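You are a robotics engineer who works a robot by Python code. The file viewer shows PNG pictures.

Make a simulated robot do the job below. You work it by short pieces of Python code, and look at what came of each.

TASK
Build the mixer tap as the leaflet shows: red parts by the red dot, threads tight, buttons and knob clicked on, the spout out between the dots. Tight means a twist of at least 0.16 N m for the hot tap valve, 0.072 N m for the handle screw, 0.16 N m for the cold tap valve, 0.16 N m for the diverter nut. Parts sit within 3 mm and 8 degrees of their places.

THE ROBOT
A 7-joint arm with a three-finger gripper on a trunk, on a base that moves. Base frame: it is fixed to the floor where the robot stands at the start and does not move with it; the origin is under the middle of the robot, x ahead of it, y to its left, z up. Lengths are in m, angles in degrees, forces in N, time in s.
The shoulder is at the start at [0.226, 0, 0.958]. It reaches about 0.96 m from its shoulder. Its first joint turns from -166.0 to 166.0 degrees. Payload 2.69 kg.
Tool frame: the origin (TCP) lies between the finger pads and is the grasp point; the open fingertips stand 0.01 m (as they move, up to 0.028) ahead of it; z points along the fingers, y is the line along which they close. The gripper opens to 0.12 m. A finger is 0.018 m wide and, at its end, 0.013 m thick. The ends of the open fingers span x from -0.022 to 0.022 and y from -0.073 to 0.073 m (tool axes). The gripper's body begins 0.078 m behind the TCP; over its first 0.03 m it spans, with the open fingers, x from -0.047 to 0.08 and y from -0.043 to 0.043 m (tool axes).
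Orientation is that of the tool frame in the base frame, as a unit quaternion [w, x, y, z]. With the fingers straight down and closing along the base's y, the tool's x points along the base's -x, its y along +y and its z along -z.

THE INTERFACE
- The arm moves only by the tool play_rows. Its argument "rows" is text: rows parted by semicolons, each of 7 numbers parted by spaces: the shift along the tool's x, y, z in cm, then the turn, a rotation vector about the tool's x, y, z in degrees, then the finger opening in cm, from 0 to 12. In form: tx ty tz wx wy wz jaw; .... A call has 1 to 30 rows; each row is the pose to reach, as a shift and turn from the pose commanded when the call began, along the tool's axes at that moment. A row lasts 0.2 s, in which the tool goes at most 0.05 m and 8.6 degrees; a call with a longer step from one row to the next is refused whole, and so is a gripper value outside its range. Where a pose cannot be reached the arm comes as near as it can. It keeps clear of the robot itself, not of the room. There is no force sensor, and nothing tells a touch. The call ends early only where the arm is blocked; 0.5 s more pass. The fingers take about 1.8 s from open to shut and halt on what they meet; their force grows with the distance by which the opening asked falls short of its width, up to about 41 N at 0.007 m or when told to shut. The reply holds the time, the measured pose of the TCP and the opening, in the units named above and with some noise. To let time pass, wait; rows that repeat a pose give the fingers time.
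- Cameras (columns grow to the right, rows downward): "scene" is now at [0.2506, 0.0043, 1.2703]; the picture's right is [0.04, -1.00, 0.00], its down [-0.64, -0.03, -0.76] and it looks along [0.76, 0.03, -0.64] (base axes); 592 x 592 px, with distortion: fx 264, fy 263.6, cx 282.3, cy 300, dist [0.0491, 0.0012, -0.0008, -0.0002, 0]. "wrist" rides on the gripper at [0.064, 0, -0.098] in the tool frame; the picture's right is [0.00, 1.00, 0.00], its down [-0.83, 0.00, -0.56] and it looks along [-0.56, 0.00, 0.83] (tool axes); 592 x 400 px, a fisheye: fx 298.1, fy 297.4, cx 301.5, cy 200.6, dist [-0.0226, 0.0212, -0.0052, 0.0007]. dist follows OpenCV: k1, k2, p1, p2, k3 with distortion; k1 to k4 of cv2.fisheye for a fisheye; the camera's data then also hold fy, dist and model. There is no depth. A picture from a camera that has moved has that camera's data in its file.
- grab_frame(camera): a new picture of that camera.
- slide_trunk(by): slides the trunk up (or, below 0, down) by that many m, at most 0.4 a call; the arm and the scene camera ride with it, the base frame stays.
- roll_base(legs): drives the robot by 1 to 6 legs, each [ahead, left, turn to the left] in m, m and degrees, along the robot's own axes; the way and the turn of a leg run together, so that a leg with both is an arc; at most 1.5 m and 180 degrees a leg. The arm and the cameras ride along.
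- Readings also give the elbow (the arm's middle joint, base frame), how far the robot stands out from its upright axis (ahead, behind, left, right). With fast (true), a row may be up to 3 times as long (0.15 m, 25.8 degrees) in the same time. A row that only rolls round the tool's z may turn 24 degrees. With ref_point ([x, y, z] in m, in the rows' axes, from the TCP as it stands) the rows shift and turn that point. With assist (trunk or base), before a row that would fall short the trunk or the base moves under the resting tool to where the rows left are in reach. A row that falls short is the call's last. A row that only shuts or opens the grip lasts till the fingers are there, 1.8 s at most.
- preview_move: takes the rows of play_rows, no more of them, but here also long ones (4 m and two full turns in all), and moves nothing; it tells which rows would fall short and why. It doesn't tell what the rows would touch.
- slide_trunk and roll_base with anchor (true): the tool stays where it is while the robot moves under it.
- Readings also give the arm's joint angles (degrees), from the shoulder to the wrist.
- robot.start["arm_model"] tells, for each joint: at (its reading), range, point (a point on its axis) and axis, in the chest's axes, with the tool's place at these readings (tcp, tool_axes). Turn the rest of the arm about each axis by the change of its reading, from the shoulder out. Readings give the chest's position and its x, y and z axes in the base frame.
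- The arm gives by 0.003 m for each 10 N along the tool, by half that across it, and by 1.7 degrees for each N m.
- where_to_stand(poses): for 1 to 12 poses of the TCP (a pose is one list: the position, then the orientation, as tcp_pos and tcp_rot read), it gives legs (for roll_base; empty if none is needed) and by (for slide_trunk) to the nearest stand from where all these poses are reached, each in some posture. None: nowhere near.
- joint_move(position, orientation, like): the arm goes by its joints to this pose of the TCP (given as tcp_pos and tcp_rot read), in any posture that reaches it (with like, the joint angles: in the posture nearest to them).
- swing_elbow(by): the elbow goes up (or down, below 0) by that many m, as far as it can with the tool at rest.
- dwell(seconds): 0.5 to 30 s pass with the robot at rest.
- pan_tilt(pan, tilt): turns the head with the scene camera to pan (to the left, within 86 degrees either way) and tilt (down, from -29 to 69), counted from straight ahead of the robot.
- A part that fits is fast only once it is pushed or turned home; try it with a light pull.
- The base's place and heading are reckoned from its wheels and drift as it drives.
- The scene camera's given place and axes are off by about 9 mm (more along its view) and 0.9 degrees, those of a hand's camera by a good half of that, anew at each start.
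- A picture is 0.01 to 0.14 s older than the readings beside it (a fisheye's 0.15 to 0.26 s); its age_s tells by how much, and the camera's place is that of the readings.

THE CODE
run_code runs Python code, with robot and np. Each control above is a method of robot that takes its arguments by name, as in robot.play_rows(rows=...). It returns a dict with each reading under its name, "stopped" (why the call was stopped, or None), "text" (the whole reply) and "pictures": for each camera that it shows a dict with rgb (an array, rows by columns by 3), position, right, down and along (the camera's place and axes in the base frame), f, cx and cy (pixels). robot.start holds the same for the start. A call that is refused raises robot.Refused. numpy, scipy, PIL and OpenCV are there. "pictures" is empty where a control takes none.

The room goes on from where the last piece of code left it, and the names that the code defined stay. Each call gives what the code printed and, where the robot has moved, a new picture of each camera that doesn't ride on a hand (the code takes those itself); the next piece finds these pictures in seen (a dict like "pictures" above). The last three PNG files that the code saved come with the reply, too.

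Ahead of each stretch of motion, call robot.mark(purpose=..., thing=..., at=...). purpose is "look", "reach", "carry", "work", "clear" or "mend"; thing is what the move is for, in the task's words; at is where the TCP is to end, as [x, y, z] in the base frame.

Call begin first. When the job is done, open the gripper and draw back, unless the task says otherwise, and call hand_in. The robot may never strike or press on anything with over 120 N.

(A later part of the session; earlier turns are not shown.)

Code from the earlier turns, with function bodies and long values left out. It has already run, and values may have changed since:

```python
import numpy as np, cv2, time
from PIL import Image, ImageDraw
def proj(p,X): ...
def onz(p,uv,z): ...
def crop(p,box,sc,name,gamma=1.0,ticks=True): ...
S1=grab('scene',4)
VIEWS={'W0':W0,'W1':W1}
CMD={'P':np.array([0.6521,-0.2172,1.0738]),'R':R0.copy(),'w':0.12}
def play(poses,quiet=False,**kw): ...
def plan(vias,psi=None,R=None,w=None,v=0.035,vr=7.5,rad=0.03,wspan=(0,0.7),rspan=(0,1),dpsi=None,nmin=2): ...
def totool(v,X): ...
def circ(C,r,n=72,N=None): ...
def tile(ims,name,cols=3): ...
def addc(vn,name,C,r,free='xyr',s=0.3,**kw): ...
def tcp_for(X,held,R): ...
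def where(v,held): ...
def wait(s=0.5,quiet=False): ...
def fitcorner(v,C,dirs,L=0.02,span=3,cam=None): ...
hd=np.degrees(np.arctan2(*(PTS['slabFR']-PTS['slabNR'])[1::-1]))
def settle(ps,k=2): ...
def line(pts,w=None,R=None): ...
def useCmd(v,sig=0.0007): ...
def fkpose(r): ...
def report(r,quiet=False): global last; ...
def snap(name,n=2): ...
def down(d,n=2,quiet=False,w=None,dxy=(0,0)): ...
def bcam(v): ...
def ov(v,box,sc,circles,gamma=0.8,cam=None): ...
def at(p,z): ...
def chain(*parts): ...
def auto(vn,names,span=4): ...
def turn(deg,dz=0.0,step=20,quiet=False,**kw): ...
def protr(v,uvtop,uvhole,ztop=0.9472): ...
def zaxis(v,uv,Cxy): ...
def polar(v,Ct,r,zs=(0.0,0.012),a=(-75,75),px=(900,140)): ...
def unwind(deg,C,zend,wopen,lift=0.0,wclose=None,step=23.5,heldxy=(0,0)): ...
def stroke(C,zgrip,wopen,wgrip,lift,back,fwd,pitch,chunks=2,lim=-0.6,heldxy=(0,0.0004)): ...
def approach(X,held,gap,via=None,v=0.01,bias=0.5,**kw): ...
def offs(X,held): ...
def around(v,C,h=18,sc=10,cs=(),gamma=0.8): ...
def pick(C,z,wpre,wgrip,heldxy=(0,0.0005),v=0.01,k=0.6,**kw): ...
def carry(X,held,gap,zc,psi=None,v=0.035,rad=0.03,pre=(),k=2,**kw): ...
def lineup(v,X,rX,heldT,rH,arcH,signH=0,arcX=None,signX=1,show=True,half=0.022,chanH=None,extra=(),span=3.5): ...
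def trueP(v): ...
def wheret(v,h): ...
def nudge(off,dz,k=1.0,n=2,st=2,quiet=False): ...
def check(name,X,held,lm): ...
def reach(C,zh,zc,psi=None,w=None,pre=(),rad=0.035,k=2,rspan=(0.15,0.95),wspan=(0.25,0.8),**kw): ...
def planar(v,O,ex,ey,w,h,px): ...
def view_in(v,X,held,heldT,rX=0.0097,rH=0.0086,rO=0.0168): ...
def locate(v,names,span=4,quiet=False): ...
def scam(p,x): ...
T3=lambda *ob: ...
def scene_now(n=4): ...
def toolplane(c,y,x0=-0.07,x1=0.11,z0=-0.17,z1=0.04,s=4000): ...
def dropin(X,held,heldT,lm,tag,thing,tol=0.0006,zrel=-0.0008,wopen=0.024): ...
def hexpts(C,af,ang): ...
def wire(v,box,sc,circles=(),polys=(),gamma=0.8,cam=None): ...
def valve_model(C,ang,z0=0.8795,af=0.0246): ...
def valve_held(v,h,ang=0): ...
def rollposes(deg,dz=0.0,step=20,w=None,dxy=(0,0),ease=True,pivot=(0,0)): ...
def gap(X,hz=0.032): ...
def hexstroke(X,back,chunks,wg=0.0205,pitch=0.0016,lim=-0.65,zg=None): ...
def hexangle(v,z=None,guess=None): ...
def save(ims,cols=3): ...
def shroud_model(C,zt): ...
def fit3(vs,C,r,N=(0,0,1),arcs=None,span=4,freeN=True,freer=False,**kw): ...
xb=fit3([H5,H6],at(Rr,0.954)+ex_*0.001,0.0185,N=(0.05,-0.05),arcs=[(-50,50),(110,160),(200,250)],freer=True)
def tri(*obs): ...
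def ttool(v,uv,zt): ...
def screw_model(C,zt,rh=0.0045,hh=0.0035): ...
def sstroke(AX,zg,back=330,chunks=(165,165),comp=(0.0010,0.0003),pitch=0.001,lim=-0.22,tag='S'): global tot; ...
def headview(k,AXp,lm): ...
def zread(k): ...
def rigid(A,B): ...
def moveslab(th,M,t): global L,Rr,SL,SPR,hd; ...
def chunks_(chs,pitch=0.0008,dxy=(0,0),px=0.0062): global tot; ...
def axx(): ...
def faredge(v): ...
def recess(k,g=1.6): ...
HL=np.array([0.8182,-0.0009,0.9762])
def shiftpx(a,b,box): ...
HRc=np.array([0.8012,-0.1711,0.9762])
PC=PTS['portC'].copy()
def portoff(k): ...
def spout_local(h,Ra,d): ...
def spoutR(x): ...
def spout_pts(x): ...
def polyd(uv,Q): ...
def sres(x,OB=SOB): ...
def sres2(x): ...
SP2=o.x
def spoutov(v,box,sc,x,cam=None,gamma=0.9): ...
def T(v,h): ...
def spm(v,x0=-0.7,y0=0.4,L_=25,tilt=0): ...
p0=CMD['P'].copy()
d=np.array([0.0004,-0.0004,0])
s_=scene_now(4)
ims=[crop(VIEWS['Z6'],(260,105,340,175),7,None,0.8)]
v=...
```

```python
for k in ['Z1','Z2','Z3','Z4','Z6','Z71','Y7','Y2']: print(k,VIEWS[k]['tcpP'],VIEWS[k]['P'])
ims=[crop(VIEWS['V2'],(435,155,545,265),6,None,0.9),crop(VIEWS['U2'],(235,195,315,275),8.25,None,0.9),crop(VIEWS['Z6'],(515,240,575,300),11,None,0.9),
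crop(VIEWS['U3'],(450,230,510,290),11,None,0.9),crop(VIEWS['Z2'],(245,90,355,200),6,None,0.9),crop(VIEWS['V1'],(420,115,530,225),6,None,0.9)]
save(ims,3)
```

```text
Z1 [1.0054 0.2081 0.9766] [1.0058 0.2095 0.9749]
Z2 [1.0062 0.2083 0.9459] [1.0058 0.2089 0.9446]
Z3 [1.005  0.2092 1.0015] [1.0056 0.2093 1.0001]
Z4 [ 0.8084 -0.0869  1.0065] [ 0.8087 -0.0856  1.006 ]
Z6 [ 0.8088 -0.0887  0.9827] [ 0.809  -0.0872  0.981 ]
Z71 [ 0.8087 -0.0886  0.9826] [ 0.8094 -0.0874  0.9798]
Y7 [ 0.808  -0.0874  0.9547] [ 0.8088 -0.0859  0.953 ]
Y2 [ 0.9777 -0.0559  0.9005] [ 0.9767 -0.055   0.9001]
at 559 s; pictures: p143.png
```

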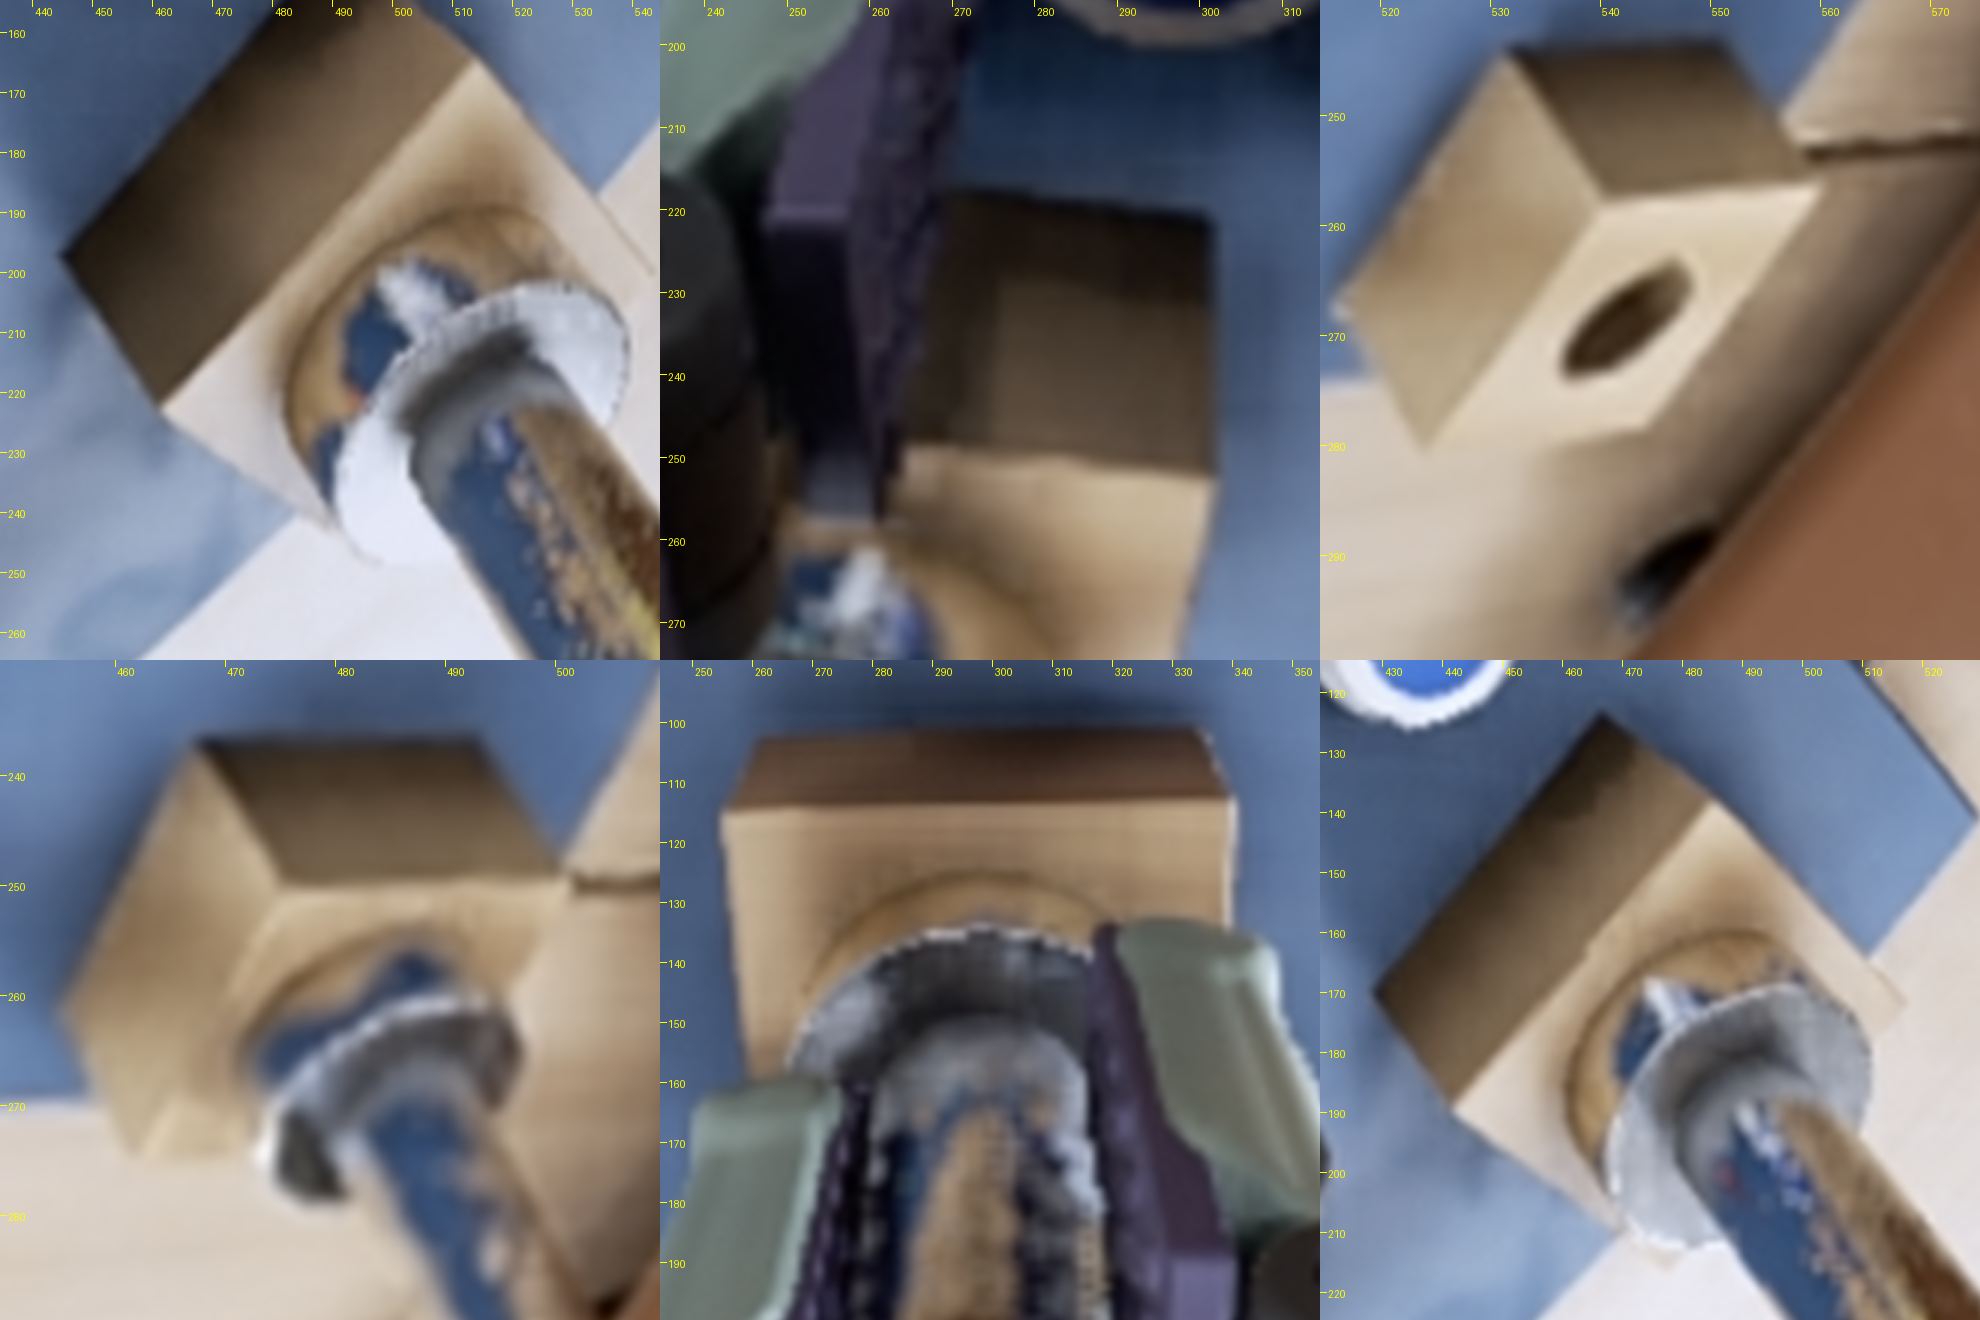

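```python
def height(k,ub,ut,z0=0.8677):
    c=bcam(VIEWS[k]); B=onz(c,np.array([ub],float),z0)[0]; zs=np.linspace(0,0.04,401); e=np.linalg.norm(proj(c,B+zs[:,None]*[0,0,1])-ut,axis=1); print(k,B.round(4),'h %.1f miss %.1f px'%(zs[e.argmin()]*1e3,e.min()))
height('V2',(444.7,197.3),(461.3,223))
height('U2',(301.7,220.8),(302,252.7))
height('Z6',(531.2,244),(540.2,257.8))
height('Z6',(551,243.2),(560,256.3))
height('Z6',(515.8,267.5),(524,280.5))
height('U3',(467.3,236.8),(475.3,250.2))
height('U3',(493,236.5),(500.8,249.4))
height('V1',(466.5,123.2),(484.8,138.2))
height('V1',(428.2,170),(441.7,189.5))
height('Z2',(260.7,102.7),(254.8,115))
height('Z2',(334.5,100.8),(340.3,112.6))
```

```text
V2 0.9831 h 0.0 miss 612.9 px
U2 0.9883 h 0.0 miss 445.7 px
Z6 0.9829 h 0.0 miss 192.5 px
Z6 0.9895 h 0.0 miss 172.9 px
Z6 1.027 h 0.0 miss 212.4 px
U3 0.9829 h 0.0 miss 240.6 px
U3 0.9889 h 0.0 miss 215.7 px
V1 0.9894 h 0.0 miss 506.3 px
V1 0.983 h 0.0 miss 568.8 px
Z2 0.9881 h 0.0 miss 599.6 px
Z2 1.0314 h 0.0 miss 658.3 px
at 559 s; pictures: none, as the robot has not moved
```

```python
def height(k,ub,ut,z0=0.8677):
    c=bcam(VIEWS[k]); B=np.reshape(onz(c,np.array([ub],float),z0),3); zs=np.linspace(0,0.04,401); e=np.linalg.norm(proj(c,B+zs[:,None]*np.array([0,0,1.]))-np.array(ut),axis=1); print(k,B.round(4),'h %.1f miss %.1f px'%(zs[e.argmin()]*1e3,e.min()))
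for a in [('V2',(444.7,197.3),(461.3,223)),('U2',(301.7,220.8),(302,252.7)),('Z6',(531.2,244),(540.2,257.8)),('Z6',(551,243.2),(560,256.3)),('Z6',(515.8,267.5),(524,280.5)),('U3',(467.3,236.8),(475.3,250.2)),('U3',(493,236.5),(500.8,249.4)),('V1',(466.5,123.2),(484.8,138.2)),('V1',(428.2,170),(441.7,189.5)),('Z2',(260.7,102.7),(254.8,115)),('Z2',(334.5,100.8),(340.3,112.6))]: height(*a)
```

```text
V2 [0.9831 0.192  0.8677] h 25.5 miss 0.1 px
U2 [0.9883 0.2354 0.8677] h 25.3 miss 0.3 px
Z6 [0.9829 0.1926 0.8677] h 24.8 miss 0.1 px
Z6 [0.9895 0.2359 0.8677] h 25.1 miss 0.1 px
Z6 [1.027  0.1867 0.8677] h 24.3 miss 0.8 px
U3 [0.9829 0.193  0.8677] h 24.7 miss 0.1 px
U3 [0.9889 0.236  0.8677] h 24.4 miss 0.7 px
V1 [0.9894 0.2355 0.8677] h 25.4 miss 0.6 px
V1 [0.983  0.1924 0.8677] h 25.7 miss 0.3 px
Z2 [0.9881 0.2358 0.8677] h 24.8 miss 0.1 px
Z2 [1.0314 0.2293 0.8677] h 24.8 miss 0.8 px
at 559 s; pictures: none, as the robot has not moved
```

```python
robot.mark(purpose='clear',thing='spout',at=[0.69,-0.086,1.10])
p0=at(CMD['P'],0.9818)+[-0.0006,-0.0003,0]
ps=chain(lambda:line([at(p0,0.977),p0])+line([p0],w=0.034),lambda:settle(plan([p0+[-0.004,0,0.075],np.array([0.69,-0.078,1.10])],psi=5.3,w=0.08,rad=0.04,v=0.03,wspan=(0.6,1.0)),2))
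print(np.array([np.r_[p[0],p[2]] for p in ps]).round(3))
play(ps)
v=snap('Z8',6); s_=scene_now(6)
save([Image.fromarray(np.clip(v['rgb'],0,255).astype(np.uint8)).resize((1480,1000),Image.LANCZOS)],1)
```

```text
[[ 0.81  -0.087  0.977  0.009]
 [ 0.81  -0.087  0.982  0.009]
 [ 0.81  -0.087  0.982  0.034]
 [ 0.81  -0.087  0.986  0.034]
 [ 0.809 -0.087  1.     0.034]
 [ 0.808 -0.087  1.023  0.034]
 [ 0.799 -0.087  1.048  0.034]
 [ 0.779 -0.085  1.066  0.034]
 [ 0.754 -0.083  1.076  0.034]
 [ 0.728 -0.081  1.086  0.08 ]
 [ 0.707 -0.079  1.094  0.08 ]
 [ 0.694 -0.078  1.098  0.08 ]
 [ 0.69  -0.078  1.1    0.08 ]
 [ 0.69  -0.078  1.1    0.08 ]
 [ 0.69  -0.078  1.1    0.08 ]]
t 562.8 P [ 0.6892 -0.0783  1.0996] yaw 5.4 eP [-0.8 -0.3 -0.4] eR [-0.04 -0.07  0.09] tcp-fk [-0.4 -0.3  1.6] w 80.2/80.0 q [  87  112  -46  122  -46  111 -123] ch 1.0312
at 563 s; pictures: scene, p144.png
```

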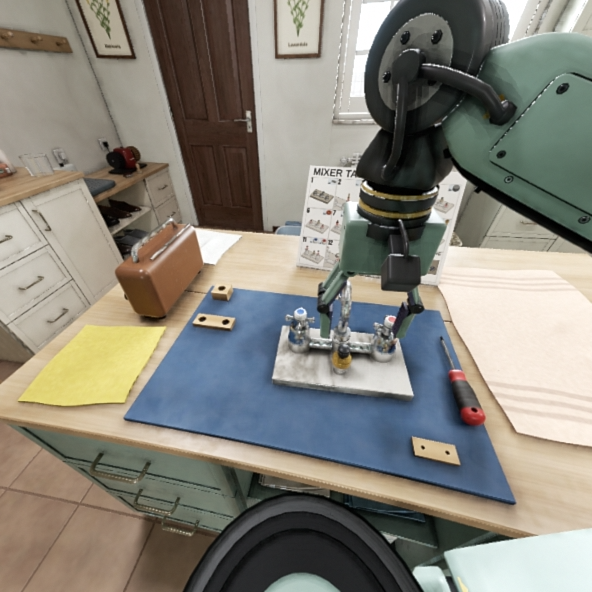

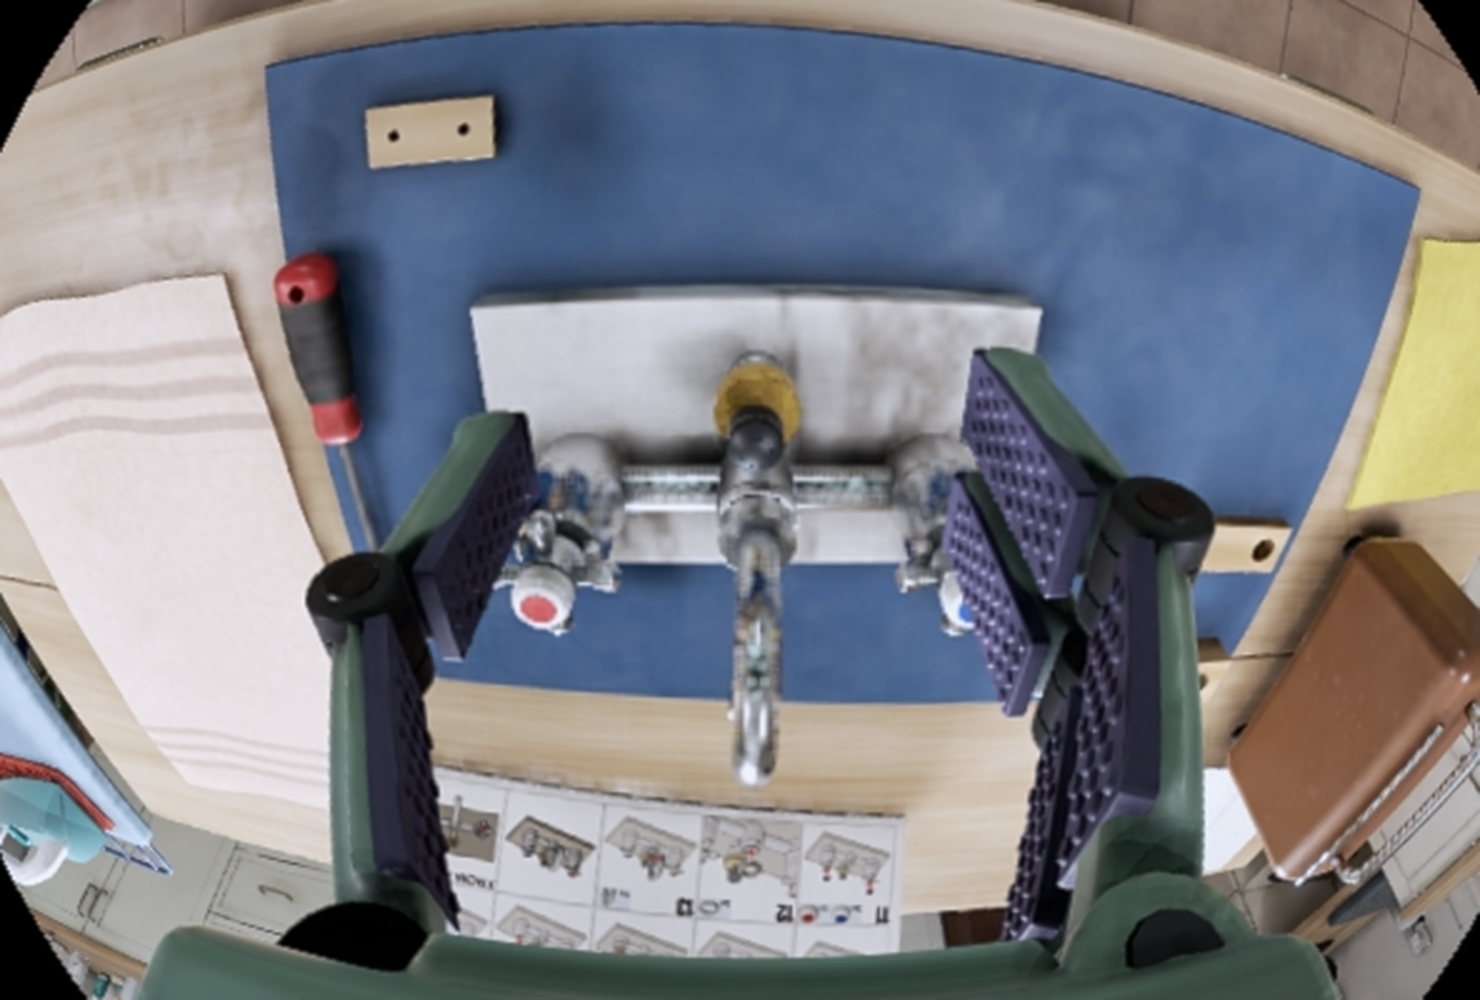

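```python
v=VIEWS['Z8']; locate(v,('slabNR','slabNL'))
ideal=np.r_[PC[0],PC[1],0.929+0.0143,hd,0,0,SP2[6:9],0.016]
im1=spoutov(v,(260,160,345,325),7,ideal); d=ImageDraw.Draw(im1)
for z,r_,col in [(0.929,0.018,'cyan'),(0.922,0.018,'magenta')]:
    for u in proj(bcam(v),circ(at(PC,z),r_,40)): a,b=(u[0]-260+.5)*7-.5,(u[1]-160+.5)*7-.5; d.rectangle([a-1,b-1,a,b],fill=col)
im2=crop(v,(260,160,345,325),7,None,0.9)
save([im1,im2],2)
def cross(C,z=0.969): return [[at(C,z)-0.028*np.array([np.cos(np.radians(a)),np.sin(np.radians(a)),0]),at(C,z)+0.028*np.array([np.cos(np.radians(a)),np.sin(np.radians(a)),0])] for a in (hd,hd+90)]
w=VIEWS['Z4']; locate(w,('slabNR','slabNL'),quiet=True)
save([wire(w,(85,105,205,225),6,[(at(HRc,0.9865),0.0073)],cross(HRc),0.9),wire(w,(390,105,510,225),6,[(at(HL,0.9865),0.0073)],cross(HL),0.9)],2)
```

```text
Z8 pic pose [ 0.688  -0.0781  1.0995] dv [-1.17  0.24 -0.09] [ 0.01  0.02 -0.  ] res [-0.1 -0.3  0.2 -0.2]
at 563 s; pictures: p145.png, p146.png
```

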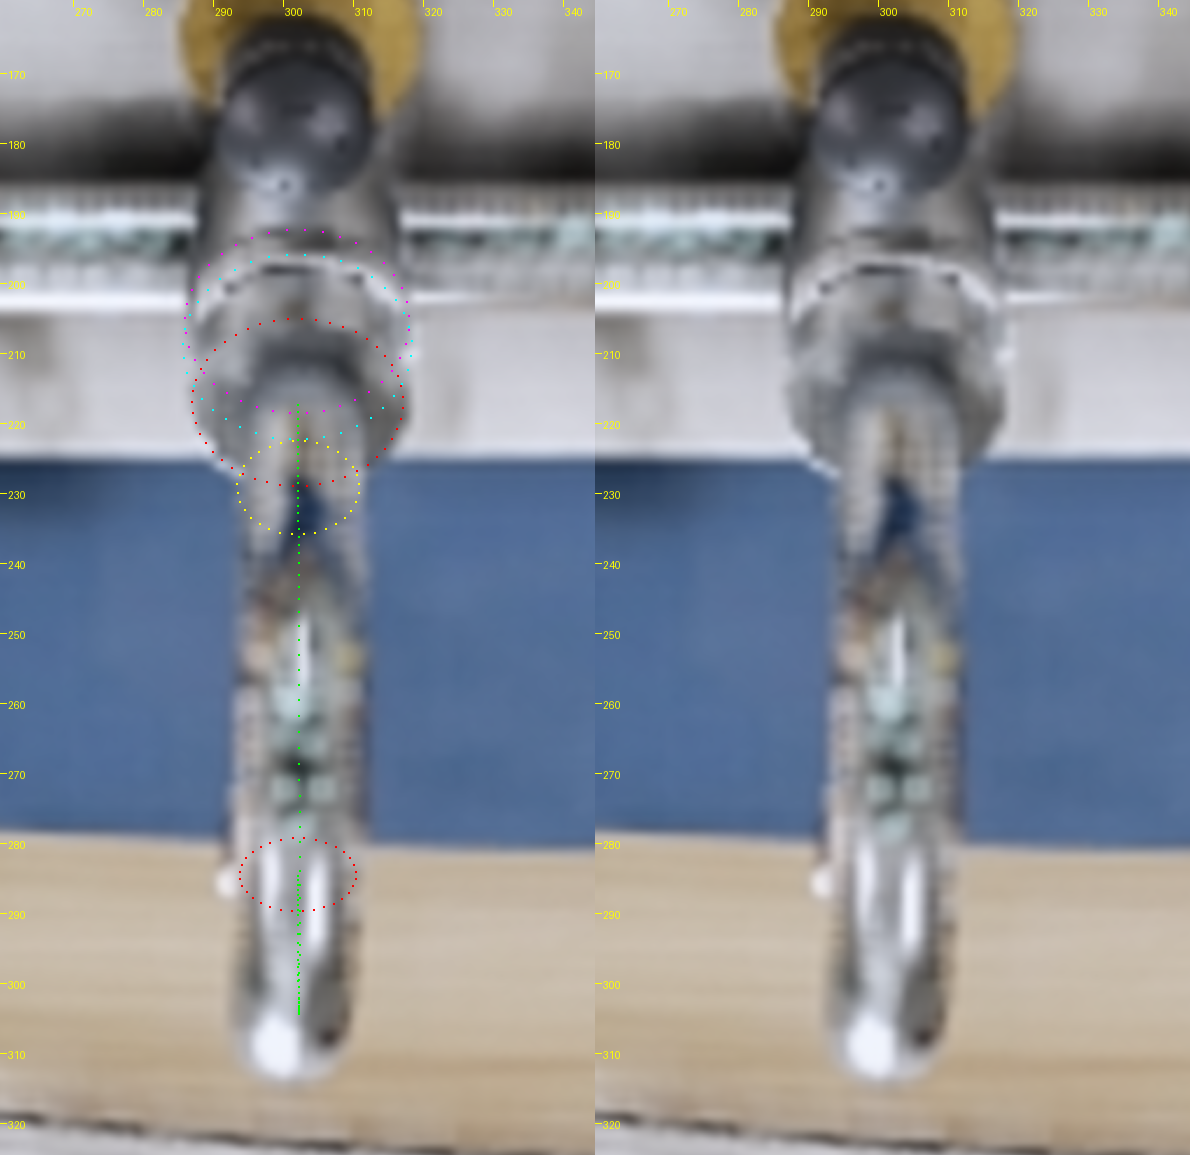

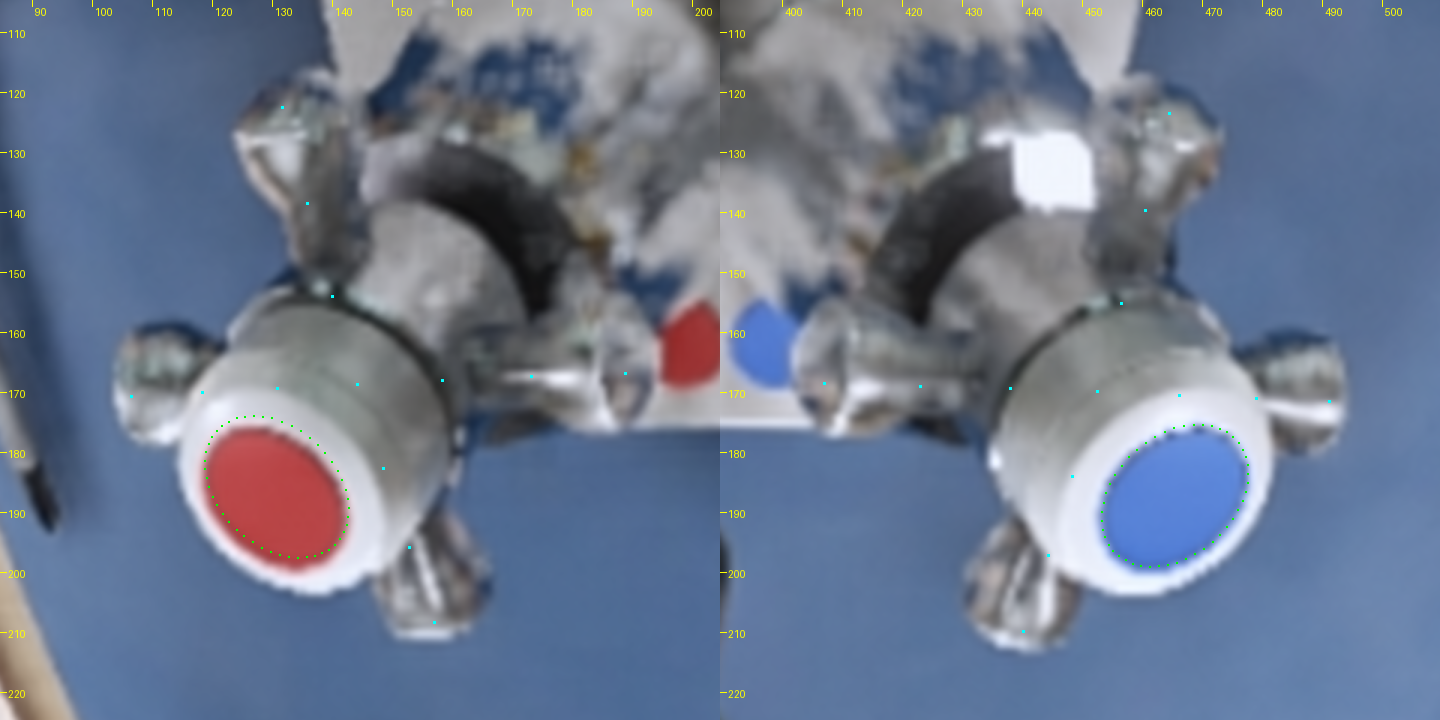

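```python
for k in ['Z5','Z6','Z71']: locate(VIEWS[k],('slabNR','slabNL'),quiet=True)
xr=fit3([VIEWS[k] for k in ['Z4','Z6','Z8','U16']],at(HRc,0.9865)+[0.001,0,0],0.0073,chan=[-1,1,0],sign=1)
xb=fit3([VIEWS[k] for k in ['Z4','Z6','U7','U16']],at(HL,0.9865),0.0073,chan=[1,0,-1],sign=1)
print((xr[:3]-HRc)*1000,(xb[:3]-HL)*1000)
s_=scene_now(6)
save([crop(S1,(10,200,592,520),1.7,None,1.0,ticks=False),crop(s_,(10,200,592,520),1.7,None,1.0,ticks=False)],1)
save([crop(VIEWS['Z6'],(85,125,205,245),6,None,0.9),crop(VIEWS['Z6'],(392,125,512,245),6,None,0.9)],2)
```

```text
Traceback (most recent call last):
  File "code261", line 2, in <module>
    xr=fit3([VIEWS[k] for k in ['Z4','Z6','Z8','U16']],at(HRc,0.9865)+[0.001,0,0],0.0073,chan=[-1,1,0],sign=1)
  File "code131", line 8, in fit3
    E.append((c,rays(c,edgepts(v,x[:3],x[5],0,span if it<2 else 2,None if arcs is None else [(a0+a,a0+b) for a,b in arcs],N=Nn,cam=c,n=120,**kw))))
                       ~~~~~~~^^^^^^^^^^^^^^^^^^^^^^^^^^^^^^^^^^^^^^^^^^^^^^^^^^^^^^^^^^^^^^^^^^^^^^^^^^^^^^^^^^^^^^^^^^^^^^^^^^^^^^^^^^^^^^^^^^
TypeError: edgepts() got multiple values for argument 'sign'
at 563 s; pictures: none, as the robot has not moved
```

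```python
xr=fit3([VIEWS[k] for k in ['Z4','Z6','Z8','U16']],at(HRc,0.9865)+[0.001,0,0],0.0073,chan=[-1,1,0])
xb=fit3([VIEWS[k] for k in ['Z4','Z6','U7','U16']],at(HL,0.9865),0.0073,chan=[1,0,-1])
print((xr[:3]-HRc)*1000,(xb[:3]-HL)*1000)
s_=scene_now(6)
save([crop(S1,(10,200,592,520),1.7,None,1.0,ticks=False),crop(s_,(10,200,592,520),1.7,None,1.0,ticks=False)],1)
save([crop(VIEWS['Z6'],(70,125,200,255),6,None,0.9),crop(VIEWS['Z6'],(398,125,528,255),6,None,0.9)],2)
```

```text
C [ 0.802  -0.1717  0.987 ] tilt [-0.5  0.3] r 7.30 med 0.32
C [ 0.8182 -0.001   0.9867] tilt [-0.6 -1.6] r 7.30 med 0.40
[ 0.7515 -0.5585 10.7741] [ 0.0145 -0.0857 10.5482]
at 563 s; pictures: p147.png, p148.png
```

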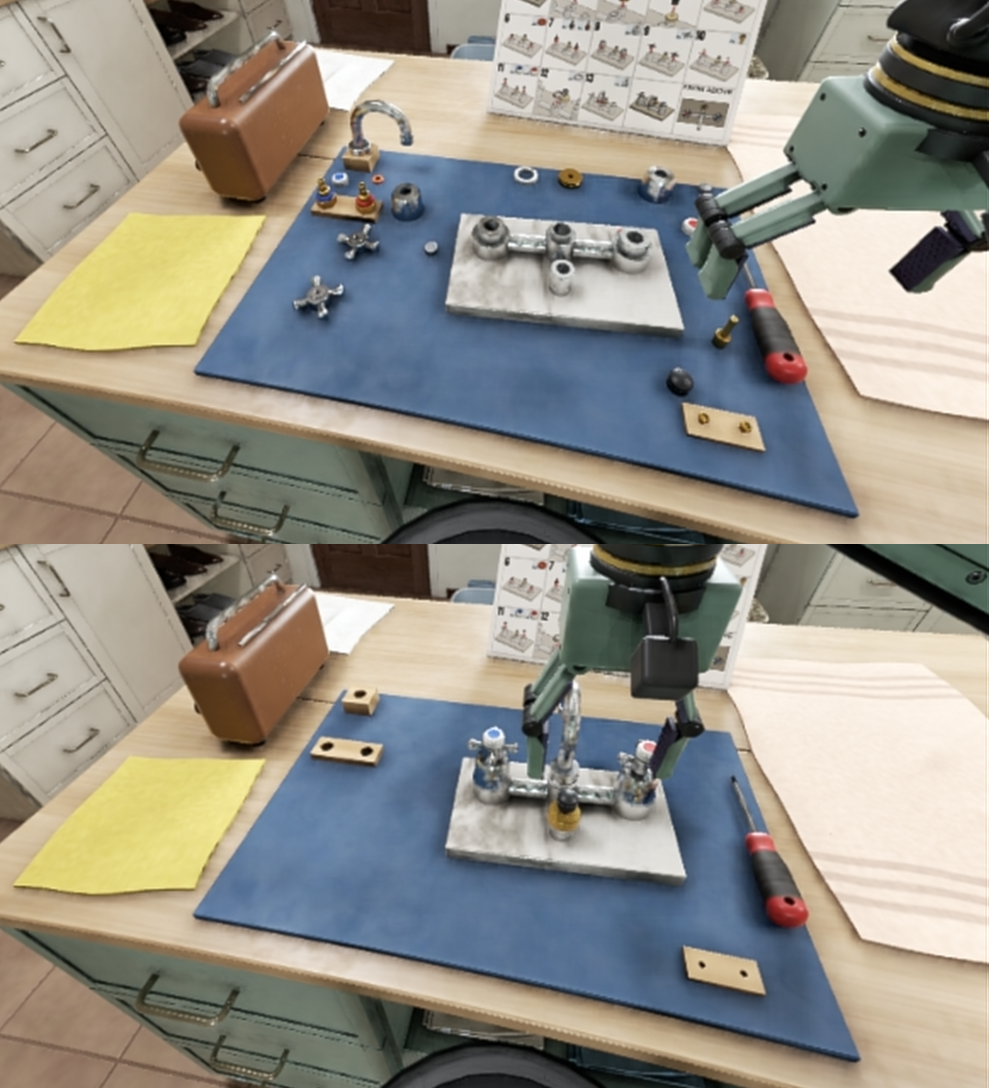

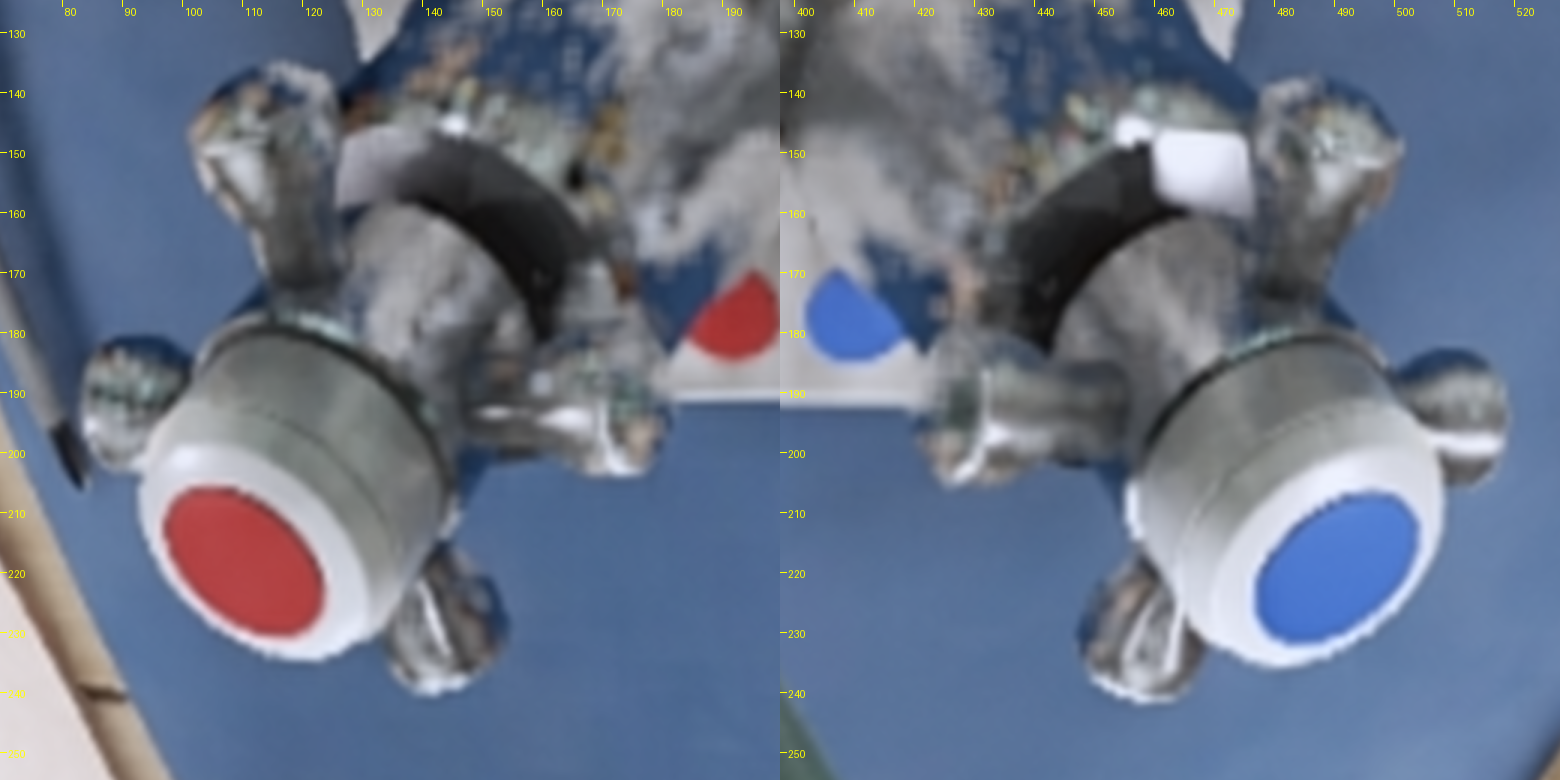

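```python
from PIL import Image
r = robot.grab_frame(camera="scene")
im = Image.fromarray(r["pictures"]["scene"]["rgb"])
im.resize((1184,1184), Image.LANCZOS).save("final_scene.png")
r2 = robot.grab_frame(camera="wrist")
Image.fromarray(r2["pictures"]["wrist"]["rgb"]).resize((1184,800), Image.LANCZOS).save("final_wrist.png")
print(r2["text"][:800])
```

```text
taken
at 563 s; pictures: final_scene.png, final_wrist.png
```

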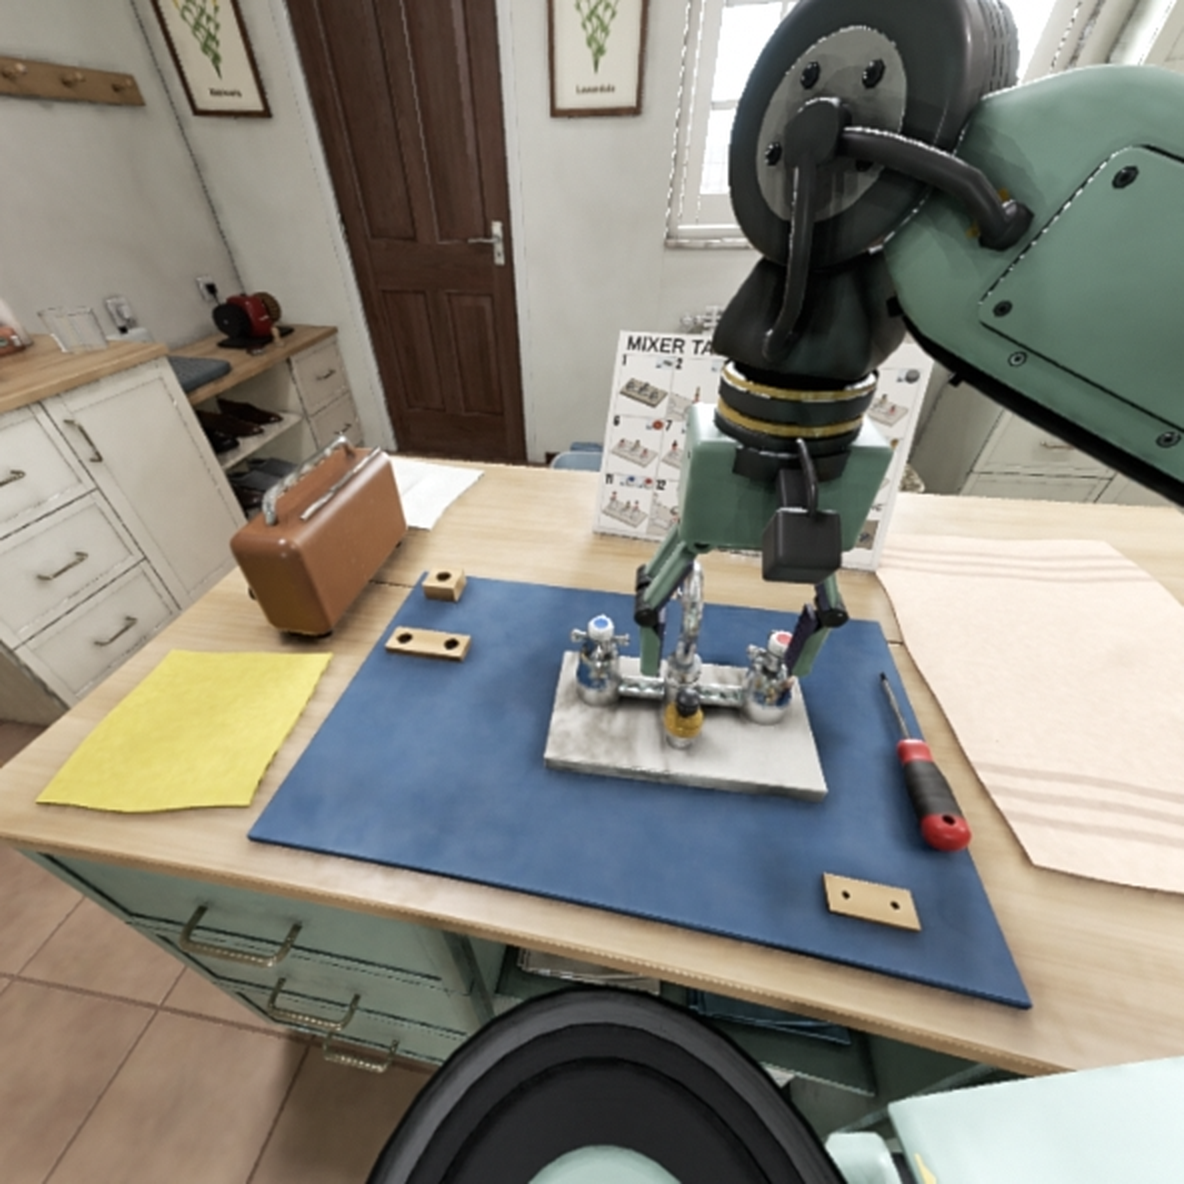

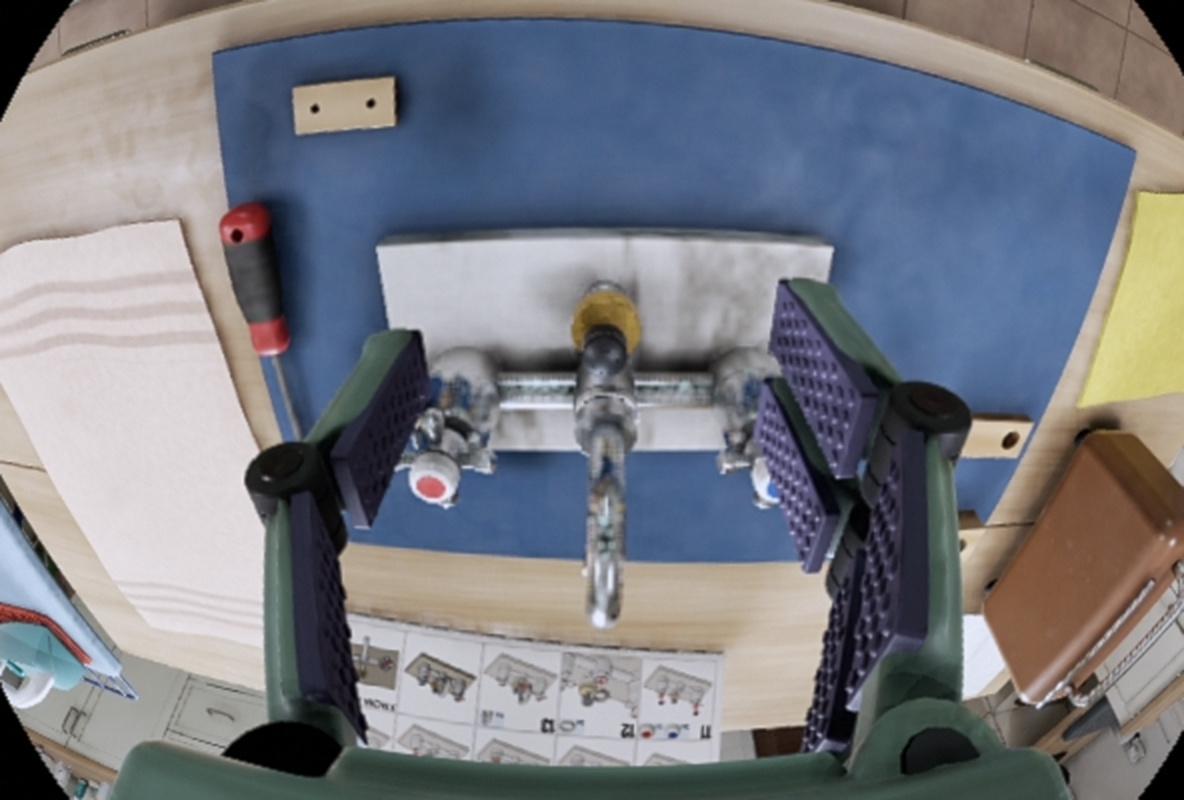

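Request:
hand_in()

```text
Handed in.
```

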